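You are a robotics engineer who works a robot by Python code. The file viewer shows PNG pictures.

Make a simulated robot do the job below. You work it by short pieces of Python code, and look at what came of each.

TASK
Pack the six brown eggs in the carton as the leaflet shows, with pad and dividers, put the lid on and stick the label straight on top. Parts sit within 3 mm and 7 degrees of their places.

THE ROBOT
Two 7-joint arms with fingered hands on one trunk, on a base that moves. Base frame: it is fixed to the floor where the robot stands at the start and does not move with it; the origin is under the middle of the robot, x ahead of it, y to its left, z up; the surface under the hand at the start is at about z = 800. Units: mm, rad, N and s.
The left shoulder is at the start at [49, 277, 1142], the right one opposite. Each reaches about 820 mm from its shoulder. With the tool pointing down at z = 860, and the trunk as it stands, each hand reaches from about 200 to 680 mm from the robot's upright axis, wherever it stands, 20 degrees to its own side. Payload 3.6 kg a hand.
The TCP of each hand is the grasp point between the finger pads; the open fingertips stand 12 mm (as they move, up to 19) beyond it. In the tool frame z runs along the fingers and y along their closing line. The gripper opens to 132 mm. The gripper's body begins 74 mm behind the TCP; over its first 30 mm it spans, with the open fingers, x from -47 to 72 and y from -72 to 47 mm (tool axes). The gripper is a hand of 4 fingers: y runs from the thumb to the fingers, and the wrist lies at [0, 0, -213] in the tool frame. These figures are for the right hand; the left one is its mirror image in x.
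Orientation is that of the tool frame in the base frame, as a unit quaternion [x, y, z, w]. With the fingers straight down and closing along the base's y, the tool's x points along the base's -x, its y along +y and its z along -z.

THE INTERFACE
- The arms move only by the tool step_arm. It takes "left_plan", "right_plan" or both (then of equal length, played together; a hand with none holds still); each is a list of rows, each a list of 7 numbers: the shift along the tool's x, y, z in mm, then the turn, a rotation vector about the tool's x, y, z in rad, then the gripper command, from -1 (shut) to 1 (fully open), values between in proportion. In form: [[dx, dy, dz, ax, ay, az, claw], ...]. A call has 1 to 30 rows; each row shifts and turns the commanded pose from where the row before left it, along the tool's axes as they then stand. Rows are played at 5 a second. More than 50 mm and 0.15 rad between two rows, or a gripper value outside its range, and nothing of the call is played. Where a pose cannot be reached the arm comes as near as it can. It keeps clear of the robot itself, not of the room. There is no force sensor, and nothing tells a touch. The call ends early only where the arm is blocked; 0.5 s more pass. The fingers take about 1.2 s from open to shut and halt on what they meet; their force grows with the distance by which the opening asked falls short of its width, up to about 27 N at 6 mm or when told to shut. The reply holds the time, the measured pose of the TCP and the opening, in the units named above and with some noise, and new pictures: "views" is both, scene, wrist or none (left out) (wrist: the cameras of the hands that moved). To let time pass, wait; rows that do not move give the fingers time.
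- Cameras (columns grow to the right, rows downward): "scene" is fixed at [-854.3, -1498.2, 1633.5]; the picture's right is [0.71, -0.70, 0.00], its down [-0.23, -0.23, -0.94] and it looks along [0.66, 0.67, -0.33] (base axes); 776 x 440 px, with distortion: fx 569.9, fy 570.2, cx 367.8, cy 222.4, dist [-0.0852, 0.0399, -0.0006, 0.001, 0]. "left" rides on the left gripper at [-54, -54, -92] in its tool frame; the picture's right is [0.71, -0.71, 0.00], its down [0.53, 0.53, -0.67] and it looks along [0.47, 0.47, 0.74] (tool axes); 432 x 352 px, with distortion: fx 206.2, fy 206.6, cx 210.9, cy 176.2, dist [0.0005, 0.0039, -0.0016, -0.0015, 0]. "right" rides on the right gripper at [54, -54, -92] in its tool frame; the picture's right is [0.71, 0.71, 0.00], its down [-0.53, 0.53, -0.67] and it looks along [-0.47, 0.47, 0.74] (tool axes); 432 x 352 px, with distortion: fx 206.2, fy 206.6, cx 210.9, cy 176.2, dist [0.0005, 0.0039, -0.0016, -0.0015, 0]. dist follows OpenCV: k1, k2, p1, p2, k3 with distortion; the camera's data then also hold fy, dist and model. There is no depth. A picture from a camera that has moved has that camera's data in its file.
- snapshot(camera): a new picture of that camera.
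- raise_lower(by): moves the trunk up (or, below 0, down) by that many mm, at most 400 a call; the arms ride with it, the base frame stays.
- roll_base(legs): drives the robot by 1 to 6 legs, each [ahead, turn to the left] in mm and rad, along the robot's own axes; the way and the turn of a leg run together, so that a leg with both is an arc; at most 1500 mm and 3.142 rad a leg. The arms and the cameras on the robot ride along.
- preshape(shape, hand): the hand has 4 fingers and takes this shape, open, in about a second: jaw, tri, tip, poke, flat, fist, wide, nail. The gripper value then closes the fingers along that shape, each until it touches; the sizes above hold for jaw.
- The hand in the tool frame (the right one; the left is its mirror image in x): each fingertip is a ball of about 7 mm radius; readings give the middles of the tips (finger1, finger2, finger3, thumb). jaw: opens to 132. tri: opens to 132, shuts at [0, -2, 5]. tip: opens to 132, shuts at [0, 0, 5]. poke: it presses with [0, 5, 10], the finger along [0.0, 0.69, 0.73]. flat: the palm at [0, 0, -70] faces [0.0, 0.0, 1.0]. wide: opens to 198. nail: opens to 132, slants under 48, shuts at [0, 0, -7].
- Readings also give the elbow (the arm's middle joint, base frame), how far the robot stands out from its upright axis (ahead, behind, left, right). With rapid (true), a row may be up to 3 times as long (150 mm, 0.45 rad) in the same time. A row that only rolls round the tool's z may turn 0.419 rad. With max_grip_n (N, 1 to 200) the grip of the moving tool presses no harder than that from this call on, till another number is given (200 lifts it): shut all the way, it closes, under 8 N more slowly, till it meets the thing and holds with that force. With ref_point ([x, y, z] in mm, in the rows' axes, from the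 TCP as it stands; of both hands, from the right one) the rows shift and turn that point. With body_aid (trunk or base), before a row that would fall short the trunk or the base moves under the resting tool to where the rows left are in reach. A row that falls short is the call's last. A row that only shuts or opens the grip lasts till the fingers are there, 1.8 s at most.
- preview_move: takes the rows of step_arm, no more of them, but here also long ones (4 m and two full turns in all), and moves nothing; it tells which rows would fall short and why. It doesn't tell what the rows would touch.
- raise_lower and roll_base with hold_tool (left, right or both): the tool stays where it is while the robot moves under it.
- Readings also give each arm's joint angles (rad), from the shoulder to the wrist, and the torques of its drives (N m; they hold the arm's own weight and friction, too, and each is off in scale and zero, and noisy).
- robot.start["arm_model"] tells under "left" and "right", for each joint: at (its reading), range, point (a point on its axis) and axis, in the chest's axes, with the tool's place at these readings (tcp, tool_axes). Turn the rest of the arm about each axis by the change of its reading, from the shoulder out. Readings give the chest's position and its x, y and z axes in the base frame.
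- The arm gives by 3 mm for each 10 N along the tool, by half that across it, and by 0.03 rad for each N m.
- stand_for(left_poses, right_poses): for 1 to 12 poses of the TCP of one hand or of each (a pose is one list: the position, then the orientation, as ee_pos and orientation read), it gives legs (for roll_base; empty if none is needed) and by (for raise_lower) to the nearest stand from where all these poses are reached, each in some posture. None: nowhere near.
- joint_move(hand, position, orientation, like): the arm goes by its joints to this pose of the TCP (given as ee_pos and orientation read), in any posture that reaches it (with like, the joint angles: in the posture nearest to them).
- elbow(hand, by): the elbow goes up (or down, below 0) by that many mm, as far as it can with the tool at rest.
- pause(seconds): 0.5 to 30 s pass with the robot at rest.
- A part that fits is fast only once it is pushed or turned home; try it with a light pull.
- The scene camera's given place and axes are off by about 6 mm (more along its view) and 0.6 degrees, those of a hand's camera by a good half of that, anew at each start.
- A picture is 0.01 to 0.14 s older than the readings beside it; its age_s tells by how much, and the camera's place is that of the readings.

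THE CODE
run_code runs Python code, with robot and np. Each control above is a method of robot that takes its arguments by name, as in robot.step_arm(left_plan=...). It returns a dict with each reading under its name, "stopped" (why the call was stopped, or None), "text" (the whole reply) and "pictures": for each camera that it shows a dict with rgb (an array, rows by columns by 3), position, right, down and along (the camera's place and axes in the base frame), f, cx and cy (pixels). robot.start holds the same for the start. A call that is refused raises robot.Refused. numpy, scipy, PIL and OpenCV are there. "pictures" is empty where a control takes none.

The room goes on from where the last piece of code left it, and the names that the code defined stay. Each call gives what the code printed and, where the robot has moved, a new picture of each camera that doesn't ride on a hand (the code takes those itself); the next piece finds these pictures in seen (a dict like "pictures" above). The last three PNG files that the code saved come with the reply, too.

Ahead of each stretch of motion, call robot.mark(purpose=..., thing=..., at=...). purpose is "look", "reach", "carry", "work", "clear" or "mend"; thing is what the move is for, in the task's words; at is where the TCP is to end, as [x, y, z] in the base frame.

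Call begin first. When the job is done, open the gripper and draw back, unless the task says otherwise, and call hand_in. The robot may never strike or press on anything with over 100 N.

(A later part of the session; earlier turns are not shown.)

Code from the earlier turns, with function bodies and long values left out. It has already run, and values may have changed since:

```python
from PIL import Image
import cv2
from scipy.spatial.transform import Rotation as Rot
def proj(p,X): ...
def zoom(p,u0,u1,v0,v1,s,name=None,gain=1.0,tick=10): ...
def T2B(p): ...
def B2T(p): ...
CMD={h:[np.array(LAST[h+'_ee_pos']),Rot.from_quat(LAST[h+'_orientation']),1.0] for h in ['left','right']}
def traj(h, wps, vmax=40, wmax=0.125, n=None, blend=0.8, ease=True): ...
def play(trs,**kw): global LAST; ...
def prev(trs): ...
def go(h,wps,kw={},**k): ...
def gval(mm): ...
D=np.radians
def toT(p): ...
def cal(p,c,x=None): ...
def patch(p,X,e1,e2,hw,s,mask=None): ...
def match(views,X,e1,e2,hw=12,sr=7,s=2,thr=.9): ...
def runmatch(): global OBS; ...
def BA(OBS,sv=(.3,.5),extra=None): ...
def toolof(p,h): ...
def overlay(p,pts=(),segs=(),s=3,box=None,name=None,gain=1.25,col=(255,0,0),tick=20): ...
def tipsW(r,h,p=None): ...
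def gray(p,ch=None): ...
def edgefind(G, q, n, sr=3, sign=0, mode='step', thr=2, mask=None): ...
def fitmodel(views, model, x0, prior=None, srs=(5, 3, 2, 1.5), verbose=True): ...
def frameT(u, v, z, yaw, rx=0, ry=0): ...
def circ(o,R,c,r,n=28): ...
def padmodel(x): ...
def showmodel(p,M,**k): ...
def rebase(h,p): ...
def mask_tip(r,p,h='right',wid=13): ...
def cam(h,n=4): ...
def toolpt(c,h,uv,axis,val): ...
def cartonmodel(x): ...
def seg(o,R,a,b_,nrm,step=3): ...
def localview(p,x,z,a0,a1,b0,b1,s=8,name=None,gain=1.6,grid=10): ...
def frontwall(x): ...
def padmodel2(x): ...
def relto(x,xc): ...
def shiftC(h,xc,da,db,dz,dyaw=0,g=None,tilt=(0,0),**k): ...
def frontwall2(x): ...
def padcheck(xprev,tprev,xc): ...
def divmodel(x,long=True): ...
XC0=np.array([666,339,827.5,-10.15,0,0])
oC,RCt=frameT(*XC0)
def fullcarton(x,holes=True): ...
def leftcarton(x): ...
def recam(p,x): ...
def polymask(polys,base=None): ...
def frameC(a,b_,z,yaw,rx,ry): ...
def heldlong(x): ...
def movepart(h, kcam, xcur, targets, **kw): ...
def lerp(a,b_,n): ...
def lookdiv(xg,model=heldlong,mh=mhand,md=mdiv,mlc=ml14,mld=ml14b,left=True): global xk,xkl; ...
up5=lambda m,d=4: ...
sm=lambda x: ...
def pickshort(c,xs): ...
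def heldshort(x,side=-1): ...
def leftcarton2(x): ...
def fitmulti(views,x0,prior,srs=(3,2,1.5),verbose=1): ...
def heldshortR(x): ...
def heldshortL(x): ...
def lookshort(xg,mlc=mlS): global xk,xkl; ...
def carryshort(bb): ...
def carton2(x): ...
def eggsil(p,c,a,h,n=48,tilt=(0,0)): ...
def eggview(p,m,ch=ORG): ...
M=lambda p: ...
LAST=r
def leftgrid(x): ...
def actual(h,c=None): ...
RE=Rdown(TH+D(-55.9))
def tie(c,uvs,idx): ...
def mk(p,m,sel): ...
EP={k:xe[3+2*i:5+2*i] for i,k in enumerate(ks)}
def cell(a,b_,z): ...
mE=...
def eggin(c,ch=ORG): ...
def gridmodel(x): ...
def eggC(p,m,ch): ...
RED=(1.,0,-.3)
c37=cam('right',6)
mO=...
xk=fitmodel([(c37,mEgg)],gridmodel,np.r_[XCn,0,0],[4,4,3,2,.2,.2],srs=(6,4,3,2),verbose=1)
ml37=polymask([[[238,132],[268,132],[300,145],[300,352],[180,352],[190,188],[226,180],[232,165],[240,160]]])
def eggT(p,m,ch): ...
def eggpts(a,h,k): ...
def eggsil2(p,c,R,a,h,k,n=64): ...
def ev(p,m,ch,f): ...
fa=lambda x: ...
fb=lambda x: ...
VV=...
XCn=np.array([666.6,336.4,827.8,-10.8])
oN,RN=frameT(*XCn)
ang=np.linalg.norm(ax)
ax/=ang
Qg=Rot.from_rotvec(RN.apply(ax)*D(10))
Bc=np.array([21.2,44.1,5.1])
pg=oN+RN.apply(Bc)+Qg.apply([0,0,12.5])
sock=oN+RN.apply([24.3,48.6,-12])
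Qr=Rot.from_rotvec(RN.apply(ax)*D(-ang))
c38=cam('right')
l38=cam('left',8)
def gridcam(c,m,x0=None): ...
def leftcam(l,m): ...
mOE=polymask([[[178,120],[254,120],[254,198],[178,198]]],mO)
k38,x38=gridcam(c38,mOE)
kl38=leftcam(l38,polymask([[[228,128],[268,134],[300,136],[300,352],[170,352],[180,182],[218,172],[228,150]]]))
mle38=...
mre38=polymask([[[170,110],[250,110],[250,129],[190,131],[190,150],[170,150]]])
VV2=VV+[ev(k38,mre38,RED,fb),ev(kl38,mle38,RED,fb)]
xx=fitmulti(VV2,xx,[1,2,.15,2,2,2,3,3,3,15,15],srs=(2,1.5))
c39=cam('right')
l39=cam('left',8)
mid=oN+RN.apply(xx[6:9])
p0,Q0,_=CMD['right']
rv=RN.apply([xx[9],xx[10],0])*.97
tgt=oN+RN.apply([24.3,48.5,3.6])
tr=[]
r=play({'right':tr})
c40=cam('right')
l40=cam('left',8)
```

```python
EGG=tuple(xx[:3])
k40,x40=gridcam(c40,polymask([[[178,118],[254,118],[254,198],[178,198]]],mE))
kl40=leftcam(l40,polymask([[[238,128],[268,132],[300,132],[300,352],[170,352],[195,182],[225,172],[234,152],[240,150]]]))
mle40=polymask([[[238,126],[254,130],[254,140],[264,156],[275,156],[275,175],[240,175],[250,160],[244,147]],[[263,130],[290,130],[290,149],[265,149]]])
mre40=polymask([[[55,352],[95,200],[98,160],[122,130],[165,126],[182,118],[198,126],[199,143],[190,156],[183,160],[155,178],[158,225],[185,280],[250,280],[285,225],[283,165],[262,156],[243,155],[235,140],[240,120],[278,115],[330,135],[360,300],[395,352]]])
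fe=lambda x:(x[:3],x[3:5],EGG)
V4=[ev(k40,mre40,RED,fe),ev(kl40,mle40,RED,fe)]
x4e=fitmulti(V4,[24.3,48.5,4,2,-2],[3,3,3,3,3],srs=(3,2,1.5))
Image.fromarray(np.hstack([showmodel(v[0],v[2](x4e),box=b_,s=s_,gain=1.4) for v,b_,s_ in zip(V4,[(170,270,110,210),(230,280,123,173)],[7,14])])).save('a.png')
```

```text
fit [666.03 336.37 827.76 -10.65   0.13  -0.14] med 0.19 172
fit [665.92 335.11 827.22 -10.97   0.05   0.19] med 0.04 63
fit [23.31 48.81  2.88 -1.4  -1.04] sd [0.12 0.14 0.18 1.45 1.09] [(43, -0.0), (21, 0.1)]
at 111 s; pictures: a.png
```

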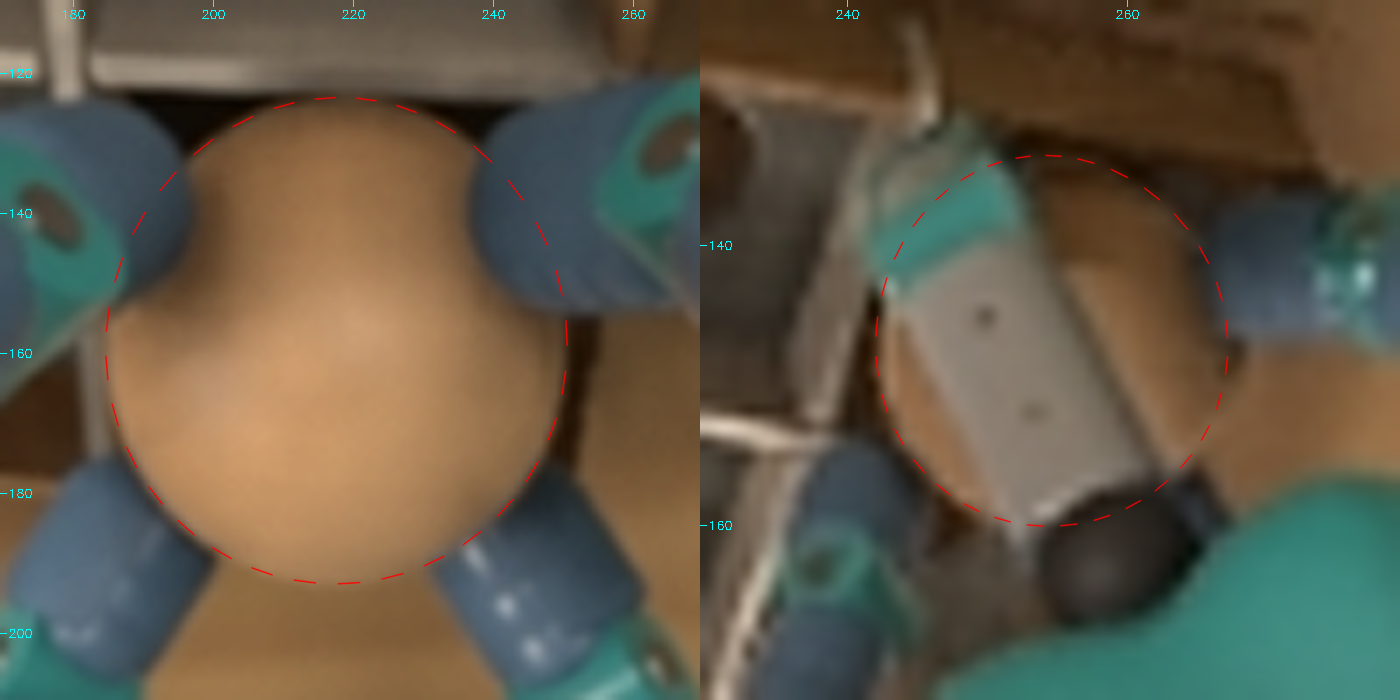

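```python
r=shiftC('right',np.r_[XCn,0,0],.7,-.2,-.8,0,n=3,kw=dict(max_grip_n=1)); print(r['right_fingertips'])
c41=cam('right')
robot.mark(purpose='clear',thing='egg 1',at=[float(x) for x in CMD['right'][0]+[0,0,40]])
p0,Q0,_=CMD['right']
r=play({'right':[(p0,Q0,gval(g)) for g in (35,38.5,42,45.5,49)]}); print(r['right_fingertips'])
c42=cam('right'); l42=cam('left',8)
Image.fromarray(np.hstack([zoom(c,160,280,100,220,4,None,1.4,20) for c in (c40,c41,c42)])).save('a.png')
Image.fromarray(np.hstack([zoom(c,220,290,115,185,10,None,1.4,20) for c in (l40,l42)])).save('b.png')
```

```text
right t 112.0 T [699.4 381.7 846.1] err [-2.2  1.3 -1. ] rot [ 1.5 -1.7  0.1] gap 38.1 q [1.55, -0.054, -1.223, 0.449, 1.436, -1.569, 0.201] elbow [ 495.  212. 1095.]
[[25.4, -0.2, 4.8], [0.7, 24.8, 6.2], [-25.2, 0.3, 5.0], [0.6, -26.4, 4.5]]
right t 113.7 T [700.8 382.7 846.3] err [-0.8  2.3 -0.8] rot [ 1.5 -1.7  0.1] gap 48.1 q [1.552, -0.061, -1.223, 0.435, 1.436, -1.569, 0.194] elbow [ 495.  211. 1096.]
[[30.7, -0.3, 4.3], [0.2, 31.2, 5.1], [-30.4, -0.1, 6.1], [0.4, -30.9, 4.8]]
at 114 s; pictures: scene, a.png, b.png
```

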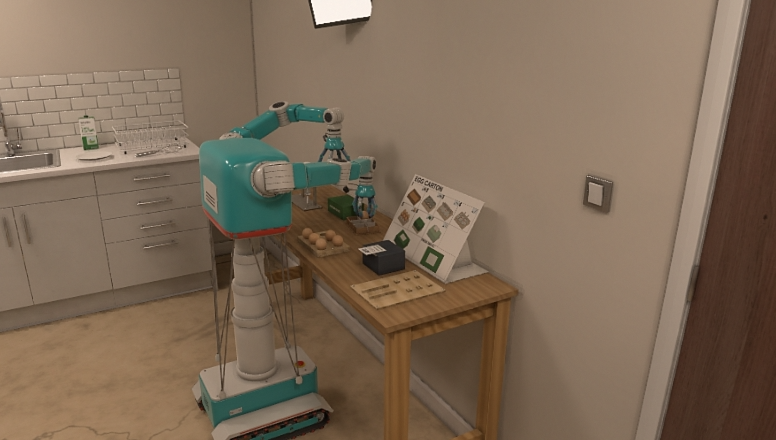

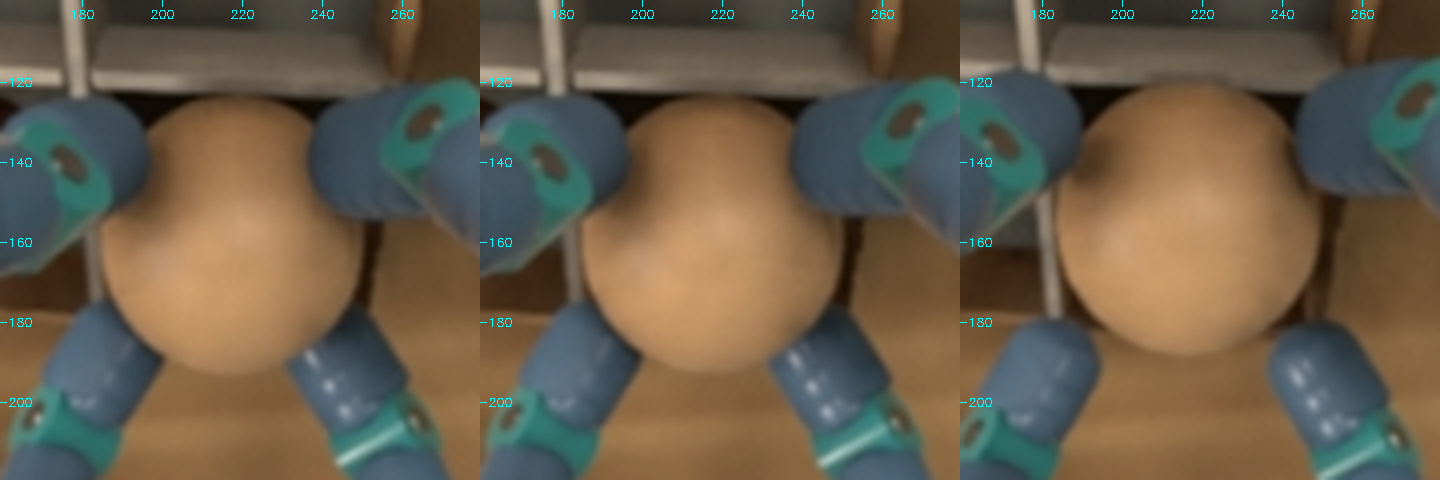

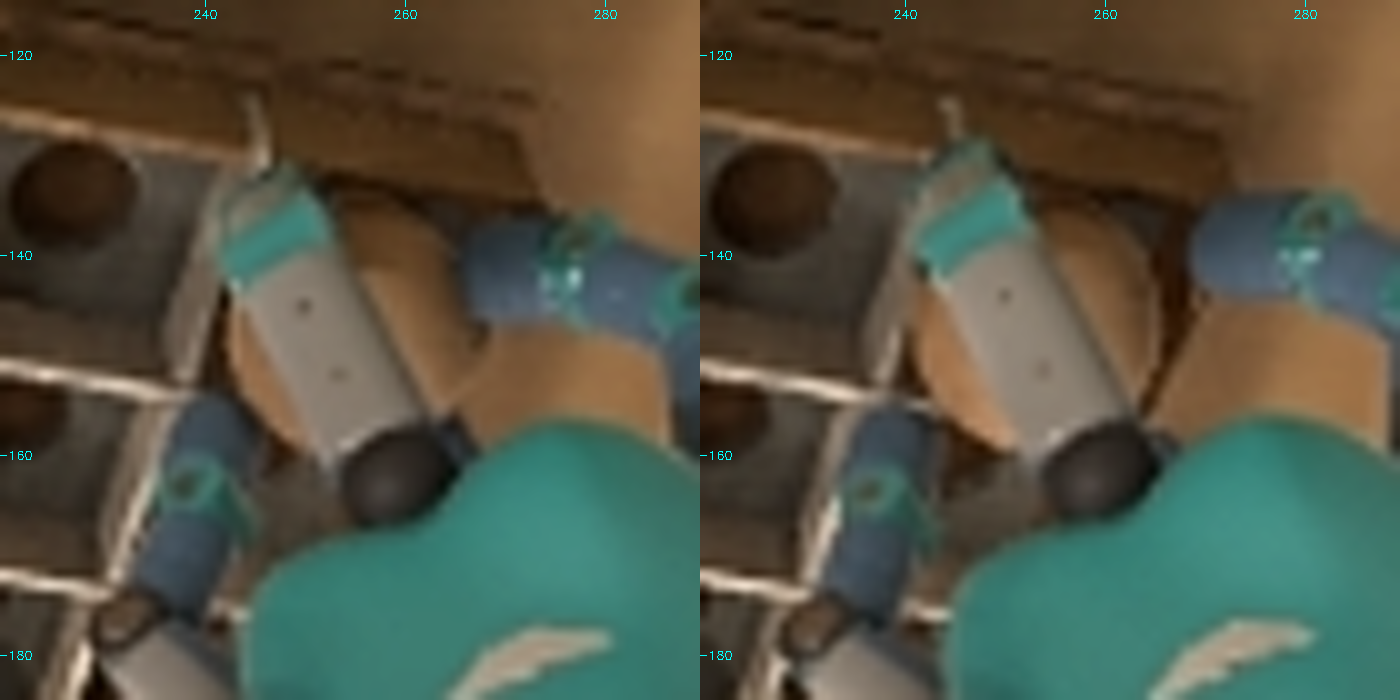

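```python
k42,x42=gridcam(c42,mOE); kl42=leftcam(l42,ml37)
V5=[ev(k42,mre40,RED,fe),ev(kl42,mle40,RED,fe)]
x5e=fitmulti(V5,x4e,[5,5,3,20,20],srs=(8,6,4,3,2))
print(x4e)
showmodel(k42,V5[0][2](x5e),s=2,name='a.png')
showmodel(kl42,V5[1][2](x5e),s=2,name='b.png')
```

```text
fit [665.9  336.06 828.62 -10.87  -0.06   0.07] med 0.15 162
fit [665.24 336.01 827.18 -10.91  -0.01   0.19] med 0.05 74
fit [ 22.48  47.85   2.07 -12.76 -18.16] sd [0.15 0.29 0.23 3.02 2.42] [(41, -0.0), (31, -0.0)]
[23.31074909 48.80544012  2.8785413  -1.40009233 -1.0403075 ]
at 114 s; pictures: a.png, b.png
```

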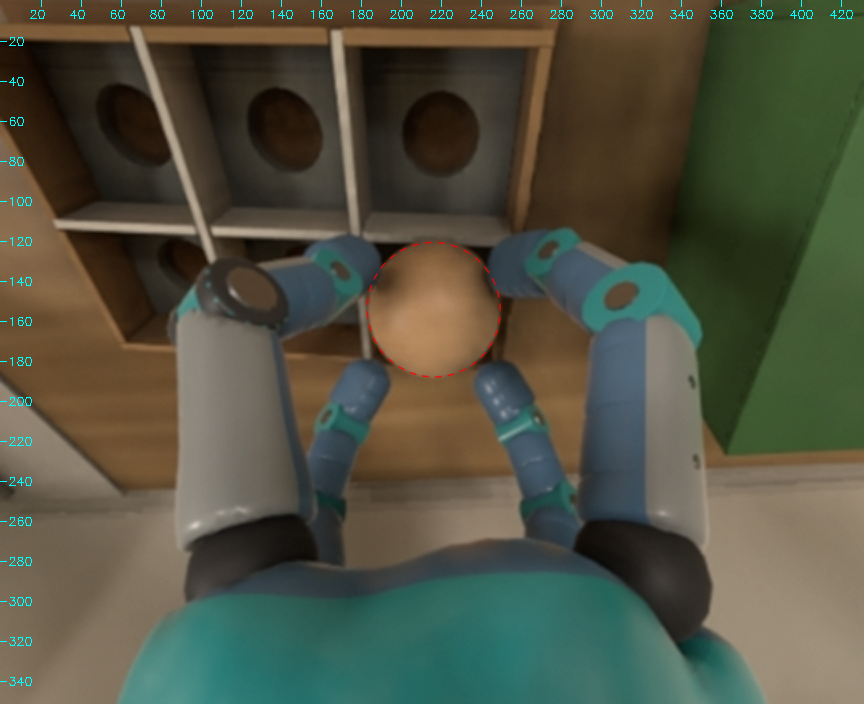

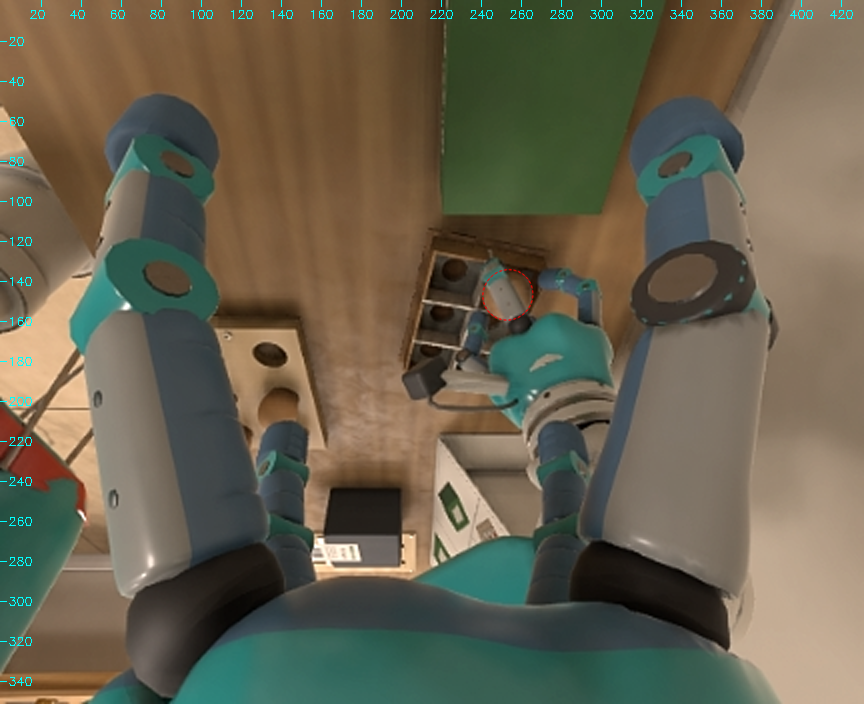

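```python
robot.mark(purpose='clear',thing='egg 1',at=[float(x) for x in T2B([672,366,905])])
go('right',[(CMD['right'][0]+np.array([0,0,22.]),None,None),(T2B([672,366,905]),RE,gval(56))],vmax=22)
c43=cam('right',6); l43=cam('left',6)
a=zoom(c43,0,432,0,352,2,'a.png',1.3,20); b=zoom(l43,190,300,100,200,8,'b.png',1.4,10)
```

```text
right t 115.3 T [669.4 367.7 904.3] err [-2.6  1.7 -0.7] rot [ 0.9 -1.5  0.1] gap 54.7 q [1.511, 0.297, -1.194, 1.192, 1.435, -1.58, 0.586] elbow [ 526.  107. 1111.]
at 115 s; pictures: scene, a.png, b.png
```

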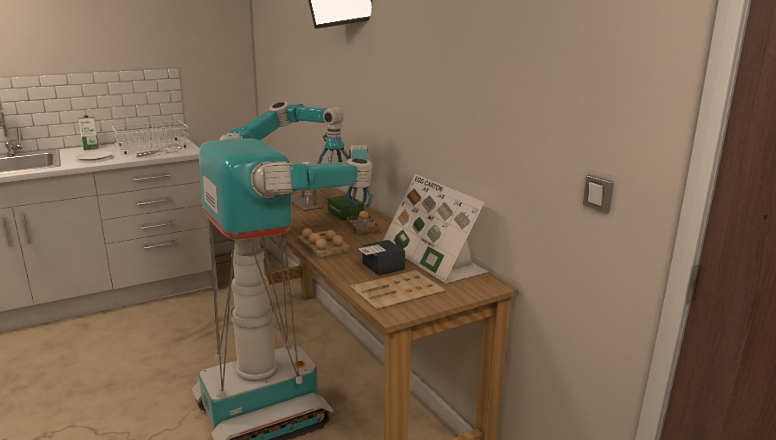

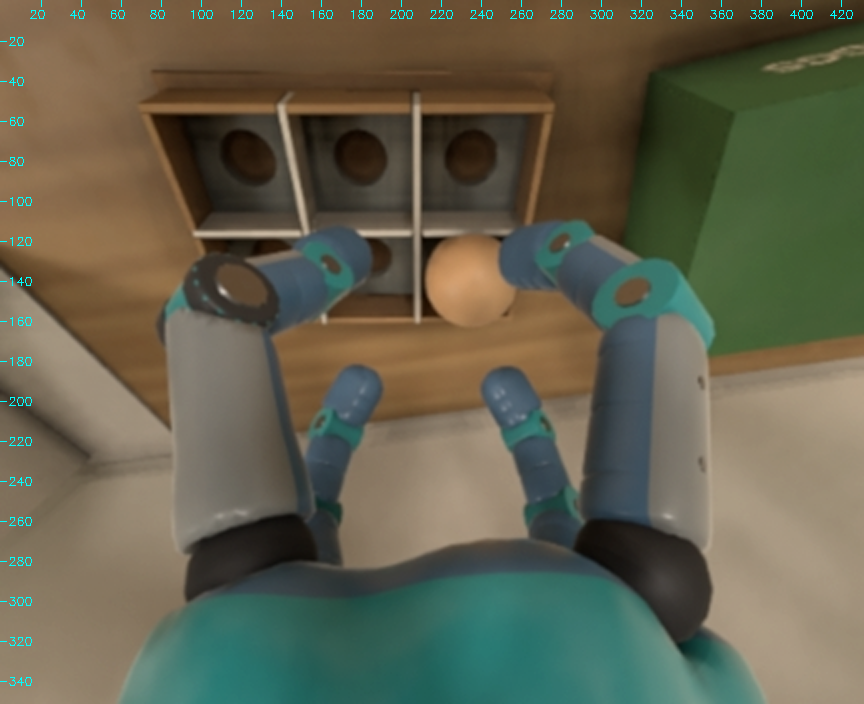

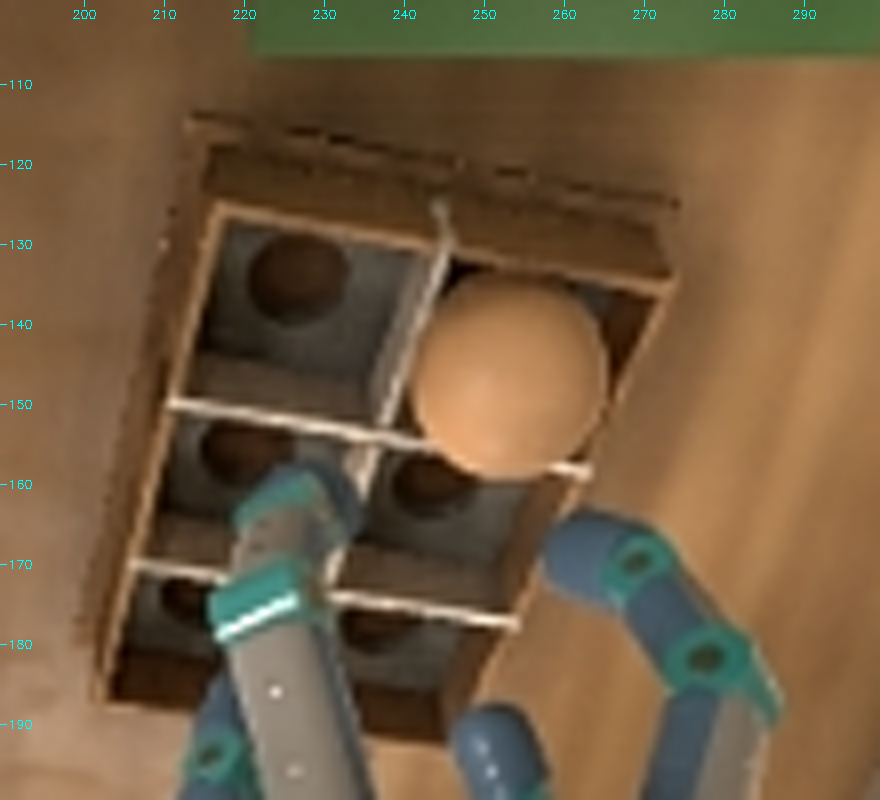

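```python
mE43=polymask([[(208,112),(262,112),(262,166),(208,166)]],mOE*0)
mH43=polymask([[(82,352),(82,150),(95,122),(165,110),(188,122),(188,140),(150,168),(160,190),(175,178),(194,190),(170,260),(260,260),(238,190),(255,180),(275,200),(290,168),(247,140),(247,118),(290,106),(340,126),(360,165),(356,352)]])
k43,x43=gridcam(c43,np.maximum(mE43,mH43))
ml43=polymask([[(214,156),(236,156),(240,200),(210,200)],[(255,160),(295,160),(295,200),(243,200),(243,186)],[(239,131),(268,131),(268,162),(239,162)]])
kl43=leftcam(l43,ml43)
V6=[ev(k43,mH43,RED,fe),ev(kl43,mH43*0,RED,fe),ev(k42,mre40,RED,fe)]
x6e=fitmulti(V6,x5e*[1,1,1,0,0],[5,5,3,20,20],srs=(6,4,3,2))
for sub in ([0,1],[1,2],[0,2]): fitmulti([V6[i] for i in sub],x6e,[5,5,3,20,20],srs=(3,2))
showmodel(k43,V6[0][2](x6e),s=8,box=(190,290,90,190),name='a.png')
showmodel(kl43,V6[1][2](x6e),s=14,box=(225,285,115,175),name='b.png')
```

```text
fit [665.61 338.4  828.19 -10.9   -0.18   0.12] med 0.11 151
fit [665.26 337.25 829.11 -10.81  -0.06   0.26] med 0.08 90
fit [ 21.66  48.51   2.26  -5.83 -14.54] sd [0.15 0.13 0.19 1.54 1.87] [(45, 0.1), (59, 0.2), (41, 0.0)]
fit [20.78 48.95  2.   -0.76 -7.03] sd [0.19 0.12 0.18 1.53 1.69] [(42, -0.0), (55, 0.1)]
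fit [ 22.27  47.42   2.56 -17.45 -19.95] sd [0.18 0.29 0.23 3.26 2.61] [(62, 0.1), (41, 0.1)]
fit [ 22.54  48.61   2.03  -4.91 -19.91] sd [0.16 0.18 0.41 2.17 3.27] [(47, 0.1), (41, -0.1)]
at 115 s; pictures: a.png, b.png
```

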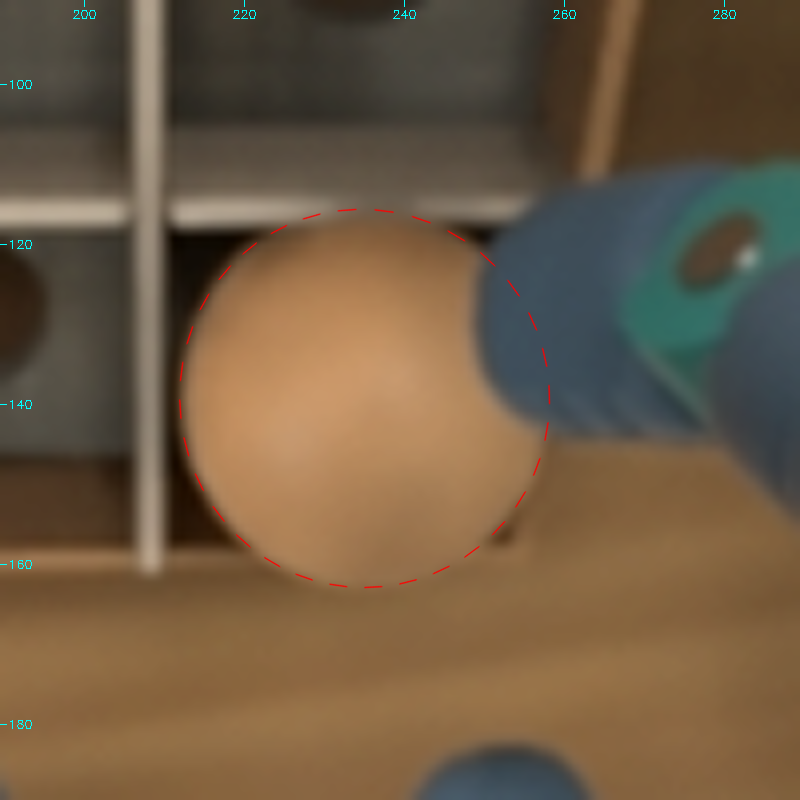

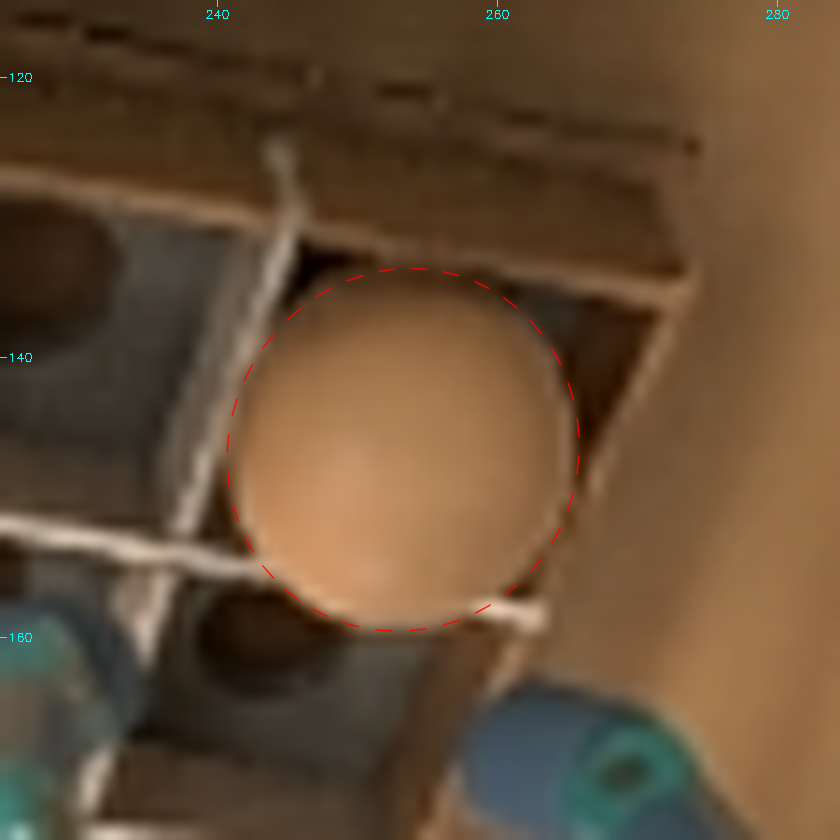

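```python
c44=cam('right',16); l44=cam('left',16)
k44,x44=gridcam(c44,np.maximum(mE43,mH43)); kl44=leftcam(l44,ml43)
def eggS(p,cs,tl,sh=EGG,n=96,cellc=(24.3,48.6),marg=1.2):
    # silhouette for sphere centre cs; with visibility over the cell walls
    R=RCt*Rot.from_rotvec([D(tl[0]),D(tl[1]),0]); c=oC+RCt.apply(cs)-R.apply([0,0,4.7])
    Pm,Tn,Nn=eggsil2(p,c,R,*sh,n=n)
    L=RCt.inv().apply(Pm-oC); Cc=RCt.inv().apply(p['position']-oC)
    t=(0-L[:,2])/(Cc[2]-L[:,2]); Xr=L+t[:,None]*(Cc-L)
    vis=(L[:,2]>0)|((np.abs(Xr[:,0]-cellc[0])<22.9-marg)&(np.abs(Xr[:,1]-cellc[1])<22.9-marg))
    return Pm,Tn,Nn,vis
def gam(p,g=.55):
    q=dict(p); q['rgb']=255*(np.clip(p['rgb'].astype(float),0,255)/255)**g; return q
ims=[]
for p,box,s in ((k44,(205,265,108,168),14),(kl44,(237,271,128,162),25)):
    im=zoom(gam(p),*box,s,None,1.1,0)
    def mod(x): 
        Pm,Tn,Nn,vis=eggS(p,x[:3],(0,-8)); L=RCt.inv().apply(Pm-oC)
        return [(Pm[keep],Tn[keep],Nn[keep],-1,'step',RED)]
    Pm,_,_,vis=eggS(p,[21,48.6,7],(0,-8)); keep=RCt.inv().apply(Pm-oC)[:,2]>4
    xs=fitmulti([(p,mH43 if p is k44 else mH43*0,mod)],[21,48.6,7],[3,3,.3],srs=(3,2,1.5))
    for tl,col in (((0,-4),(0,255,0)),((0,-16),(255,0,0))):
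        Pm,_,_,vis=eggS(p,xs,tl); q=(proj(p,Pm)-[box[0],box[2]]+.5)*s
        for (x_,y_),v_ in zip(q,vis):
            if v_: cv2.circle(im,(int(x_),int(y_)),2,col,-1)
    ims.append(im)
Image.fromarray(ims[0]).save('a.png'); Image.fromarray(ims[1]).save('b.png')
print(RCt.inv().apply(k44['position']-oC),RCt.inv().apply(kl44['position']-oC))
```

```text
fit [665.61 338.4  828.19 -10.9   -0.18   0.12] med 0.11 151
fit [665.26 337.24 829.09 -10.81  -0.06   0.26] med 0.07 90
fit [20.01 48.92  7.  ] sd [0.26 0.08 0.28] [(45, 0.0)]
fit [19.78 49.52  6.9 ] sd [0.19 0.26 0.3 ] [(52, 0.1)]
[-87.75658096  22.67585775 169.13414667] [-91.17384042 231.98386395 302.65453075]
at 115 s; pictures: a.png, b.png
```

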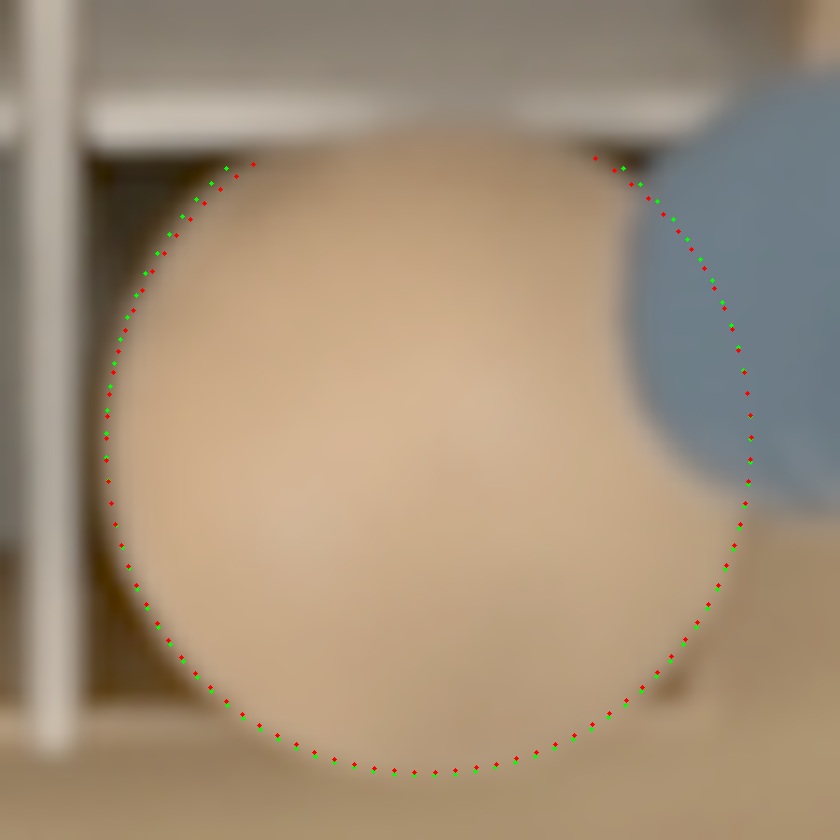

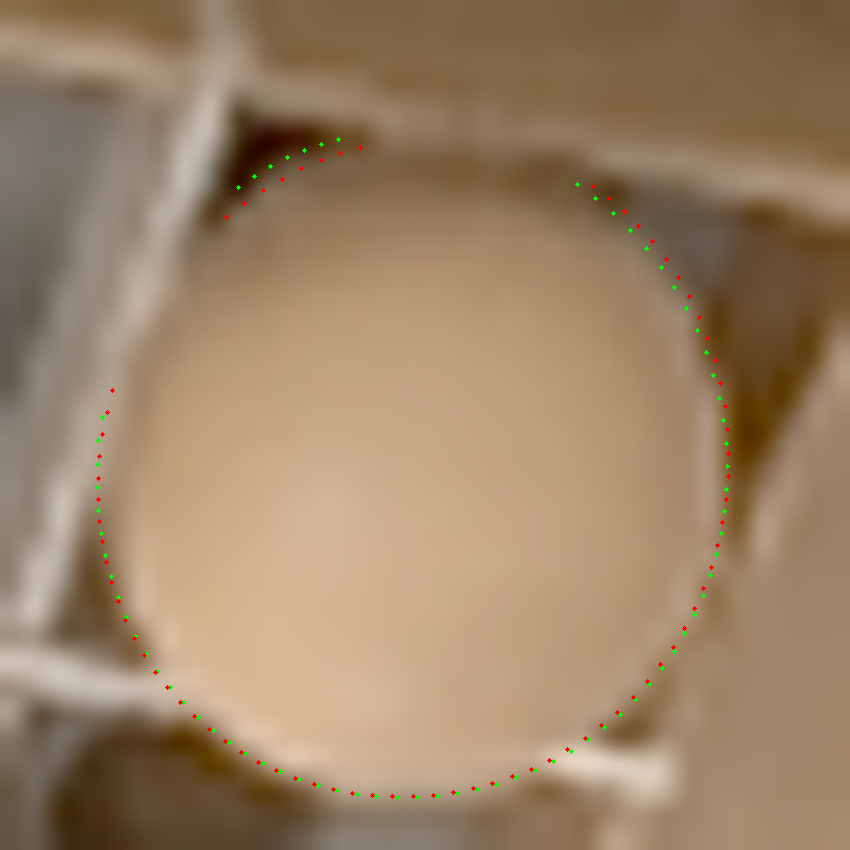

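```python
ims=[]
for nm in ['c35','c36','c38','c39','c40','c41','c42']:
    p=globals()[nm]; im=zoom(gam(p,.75),160,275,100,205,4,None,1.15,10); cv2.putText(im,nm,(30,50),0,.8,(255,255,0),2); ims.append(im)
ims.append(ims[-1]*0)
Image.fromarray(np.vstack([np.hstack(ims[:4]),np.hstack(ims[4:])])).save('a.png')
def sph(p,m,x0,cellc=(24.3,48.6),zp=.3,verbose=1):
    Pm,_,_,vis=eggS(p,x0,(0,-4)); keep=RCt.inv().apply(Pm-oC)[:,2]>x0[2]-3
    def mod(x): 
        Pm,Tn,Nn,vis=eggS(p,x[:3],(0,-4)); return [(Pm[keep],Tn[keep],Nn[keep],-1,'step',RED)]
    return fitmulti([(p,m,mod)],x0,[3,3,zp],srs=(6,4,3,2,1.5),verbose=verbose)
for nm in ['c35','c36','c38','c39','c40','c41','c42']:
    p=globals()[nm]; k_,x_=gridcam(p,mOE); print(nm, 'TCP', RCt.inv().apply(toolof(p['raw'],'right')[0]-T2B(x_[:3])).round(1)); sph(k_,mre40,np.array([22,48,7.]))
print(LAST['text'])
```

```text
fit [665.46 336.8  828.19 -10.58   0.46   0.09] med 0.26 136
c35 TCP [24.1 45.8 14.3]
fit [24.52 47.01  6.05] sd [0.24 0.05 0.19] [(54, 0.1)]
fit [665.2  336.48 826.82 -10.68   0.01  -0.54] med 0.2 133
c36 TCP [24.2 46.2 15.7]
fit [20.03 44.28  6.96] sd [0.24 0.04 0.21] [(47, -0.0)]
fit [666.44 337.79 826.74 -10.55  -0.07  -0.1 ] med 0.2 127
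c38 TCP [19.3 41.7 19.7]
fit [20.69 43.5   6.28] sd [0.3  0.07 0.2 ] [(40, 0.1)]
fit [666.6  336.61 827.11 -10.89  -0.14   0.11] med 0.12 126
c39 TCP [19.4 42.1 18.6]
fit [19.96 44.04  6.39] sd [0.29 0.07 0.19] [(49, 0.1)]
fit [666.   336.37 827.6  -10.66  -0.    -0.02] med 0.18 164
c40 TCP [23.8 49.5 21.2]
fit [23.91 48.95  7.27] sd [0.21 0.04 0.2 ] [(49, -0.0)]
fit [666.01 336.15 828.87 -10.72   0.03  -0.01] med 0.18 160
c41 TCP [24.2 49.5 20.5]
fit [23.68 49.03  6.76] sd [0.23 0.04 0.22] [(49, 0.0)]
fit [665.9  336.06 828.62 -10.87  -0.06   0.07] med 0.15 162
c42 TCP [24.4 50.3 20.8]
fit [20.19 49.08  6.88] sd [0.25 0.05 0.25] [(44, 0.0)]
t: 115.3
left_ee_pos: [737.0, 313.6, 1041.5]
left_orientation: [0.863, -0.505, 0.001, 0.001]
left_finger_gap: 131.5
left_shape: jaw
left_fingertips: [[-73.0, 0.2, 4.4], [-0.3, 74.0, 5.9], [73.1, -0.8, 5.6], [-0.1, -72.9, 4.6]]
left_joint angles: [1.794, 0.89, -1.36, 1.682, -1.255, 1.585, 1.951]
left_joint torques: [13.99, 2.94, 6.07, -2.46, 0.16, -0.07, -0.19]
left_elbow: [672.3, 597.3, 1243.1]
right_ee_pos: [745.4, 166.3, 904.3]
right_orientation: [0.588, 0.809, 0.012, 0.01]
right_finger_gap: 54.7
right_shape: jaw
right_fingertips: [[33.8, -0.5, 4.4], [-0.2, 35.3, 6.2], [-33.7, -0.5, 6.0], [0.6, -33.7, 5.2]]
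right_joint angles: [1.511, 0.297, -1.194, 1.192, 1.435, -1.58, 0.586]
right_joint torques: [12.96, 4.76, 5.05, 1.3, 0.04, -0.24, 0.12]
right_elbow: [535.1, -44.3, 1111.0]
right joints allow a turn about the tool's z of: [2.443, -3.491]
trunk travel left (down, up): [-400.0, 276.0]
robot x, y, heading: [258.4, 293.3, -0.273]
stands out: [563.0, 259.0, 464.0, 346.0]
chest position: [265.4, 293.6, 1121.2]
chest axes: [[0.9627, -0.2675, -0.0395], [0.2677, 0.9635, 0.0001], [0.038, -0.0106, 0.9992]]
at 115 s; pictures: a.png
```

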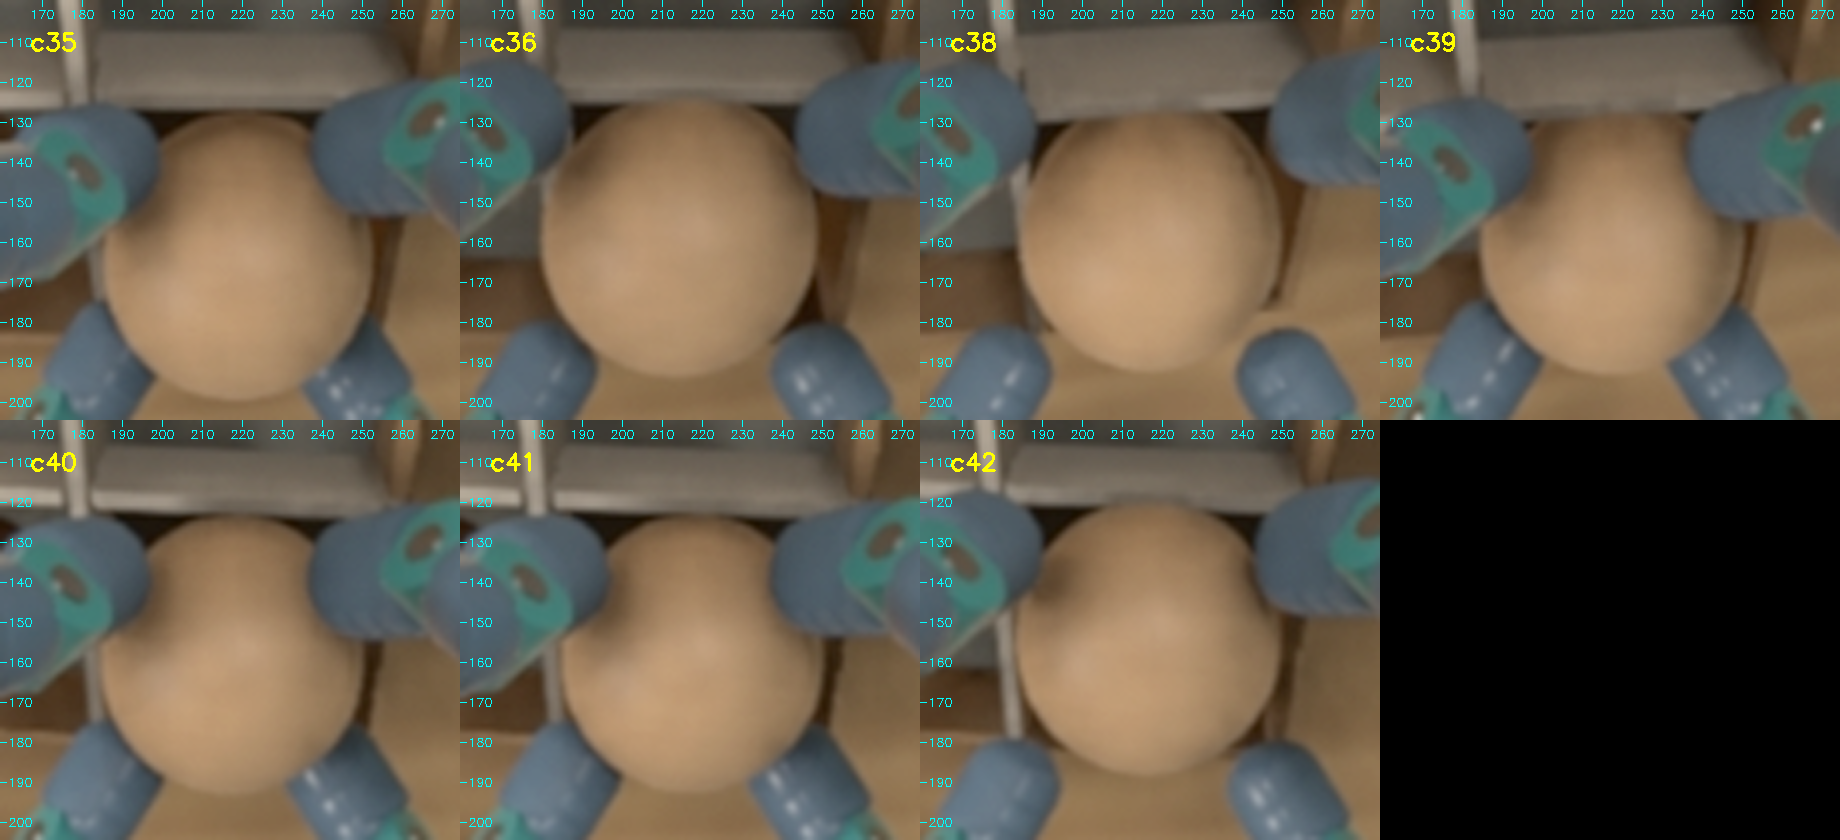

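```python
ims=[]
for nm in ['c36','c42','c44']:
    p=globals()[nm]; k_,x_=gridcam(p,mOE if nm!='c44' else np.maximum(mE43,mH43))
    xs=sph(k_,mre40 if nm!='c44' else mH43,np.array([21,47,7.]))
    M=gridmodel(np.r_[XC0[:4],0,0])
    box=(160,275,100,205) if nm!='c44' else (175,290,85,190)
    Pm,_,_,vis=eggS(k_,xs,(0,-4))
    im=overlay(gam(k_,.75),pts=[],segs=[(m[0][i],m[0][i+1]) for m in M for i in range(0,len(m[0])-1,2)]+[(Pm[i],Pm[i+1]) for i in range(0,95,2)],s=8,box=box,gain=1.15,tick=10)
    ims.append(im)
for i,nm in enumerate('abc'): Image.fromarray(ims[i]).save(nm+'.png')
print(XC0)
```

```text
fit [665.2  336.48 826.82 -10.68   0.01  -0.54] med 0.2 133
fit [20.02 44.28  6.96] sd [0.24 0.04 0.21] [(47, -0.0)]
fit [665.9  336.06 828.62 -10.87  -0.06   0.07] med 0.15 162
fit [20.18 49.08  6.89] sd [0.25 0.05 0.25] [(44, 0.0)]
fit [665.61 338.4  828.19 -10.9   -0.18   0.12] med 0.11 151
fit [19.9  48.91  7.  ] sd [0.26 0.08 0.28] [(45, -0.0)]
[666.   339.   827.5  -10.15   0.     0.  ]
at 115 s; pictures: a.png, b.png, c.png
```

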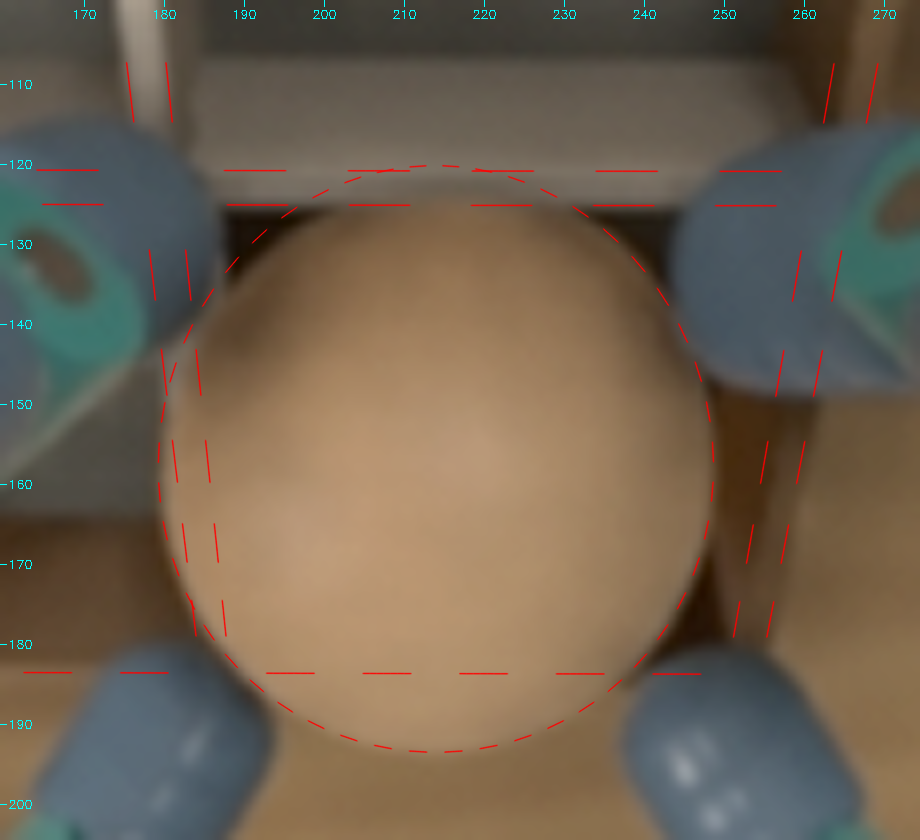

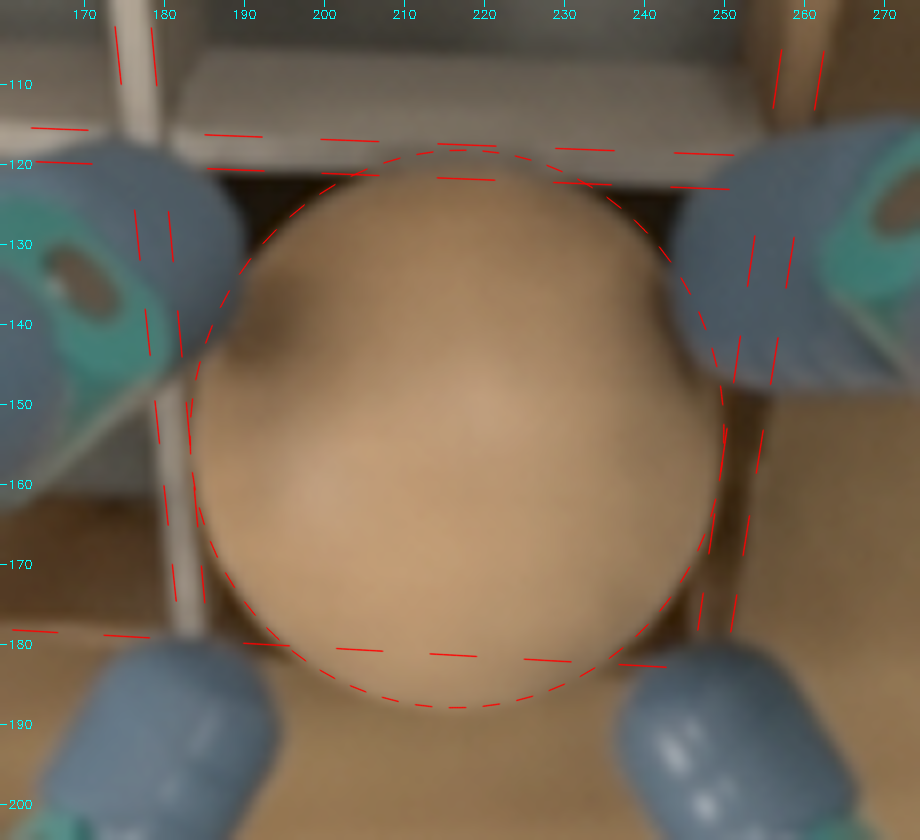

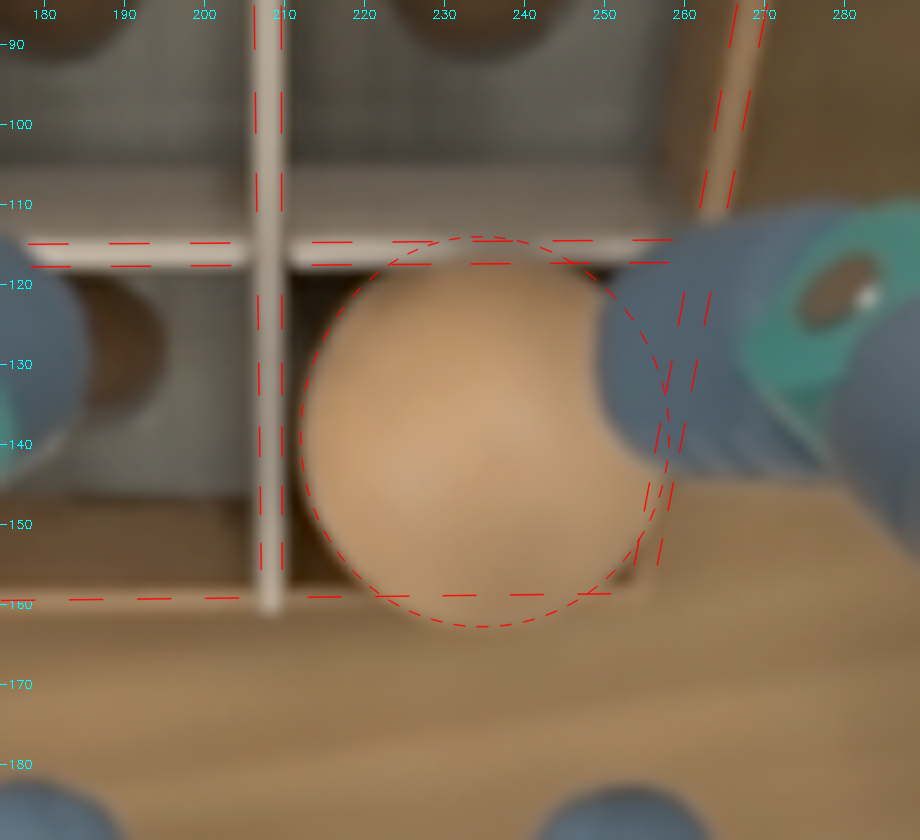

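```python
print(EP)
pB=T2B([464.5,227.0,846])
robot.mark(purpose='reach',thing='egg 2',at=[float(x) for x in pB])
go('right',[(T2B([500,250,905]),RE,gval(60)),(T2B([464.5,227.0,888]),RE,gval(60),30),(T2B([464.5,227.0,864]),RE,gval(60),16)],vmax=45)
c45=cam('right',6); l45=cam('left',6)
zoom(c45,0,432,0,352,2,'a.png',1.3,20);
```

```text
{'A': array([464.49436511, 291.87954492]), 'B': array([464.53415495, 226.94634039]), 'C': array([464.332031  , 162.76846739]), 'D': array([394.86945969, 291.59368776]), 'E': array([394.66058616, 227.06306458]), 'F': array([395.1275513, 162.463417 ])}
right t 117.7 T [462.2 229.3 854.3] err [-2.3  2.3 -9.7] rot [ 1.1 -1.6  0.2] gap 59.2 q [1.171, 0.775, -1.251, 2.328, 1.267, -1.6, 1.169] elbow [ 482.  -63. 1065.]
at 118 s; pictures: scene, a.png
```

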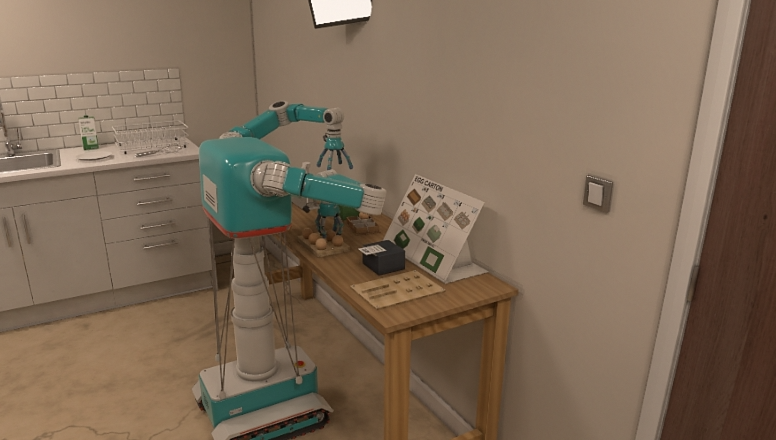

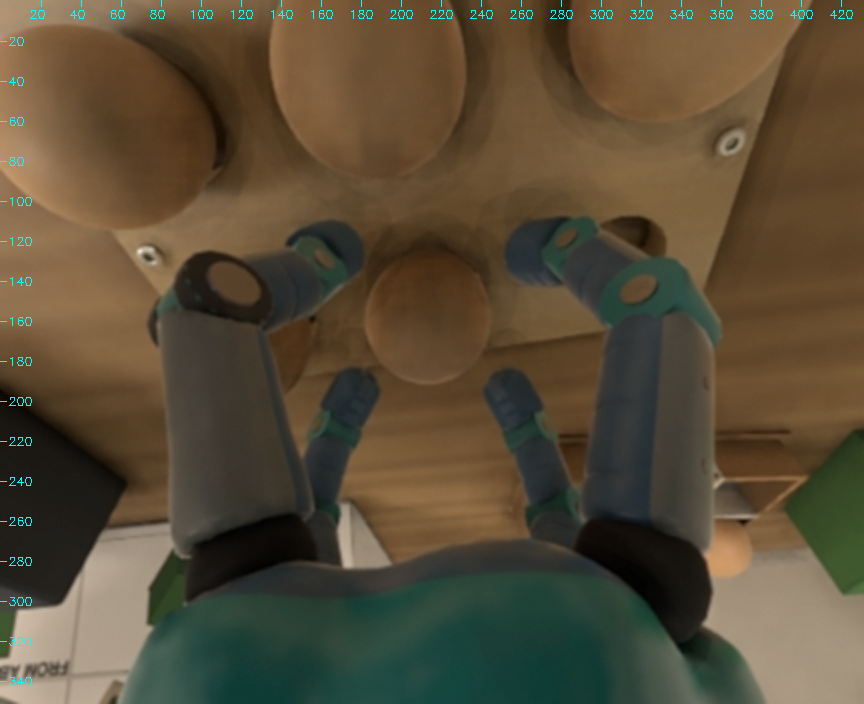

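```python
t_,R_=toolof(c45['raw'],'right')
print(B2T(t_).round(1),np.degrees(B2T((R_*RE.inv()).as_rotvec())).round(2))
c45=cam('right',12); t_,R_=toolof(c45['raw'],'right'); print(B2T(t_).round(1),np.degrees(B2T((R_*RE.inv()).as_rotvec())).round(2))
def eggtool(c,m,x0,prior=[5,5,5,10,10],verbose=1,srs=(8,5,3,2,1.5)):
    # egg (sphere centre, tilt) relative to the TCP, in carton axes
    t,R=toolof(c['raw'],'right')
    def mod(x):
        Rq=RCt*Rot.from_rotvec([D(x[3]),D(x[4]),0]); cc=t+RCt.apply(x[:3])-Rq.apply([0,0,4.7])
        return [(*eggsil2(c,cc,Rq,*EGG),-1,'step',RED)]
    x=fitmulti([(c,m,mod)],x0,prior,srs=srs,verbose=verbose); return x,mod
mz=np.zeros((352,432),np.uint8)
xe2,mod=eggtool(c45,mz,np.array([2,-2,-17,0,0.]))
print('egg sphere centre T',B2T(t_+RCt.apply(xe2[:3])).round(1))
showmodel(gam(c45,.75),mod(xe2),s=8,box=(160,275,100,205),name='a.png');
```

```text
[460.7 228.5 854.9] [ 1.09 -1.56  0.11]
[460.7 228.5 854.9] [ 1.09 -1.56  0.11]
fit [  4.48  -1.89 -17.57   5.16  -5.59] sd [0.21 0.04 0.21 1.05 1.17] [(62, -0.0)]
egg sphere centre T [464.8 225.9 837.3]
at 118 s; pictures: a.png
```

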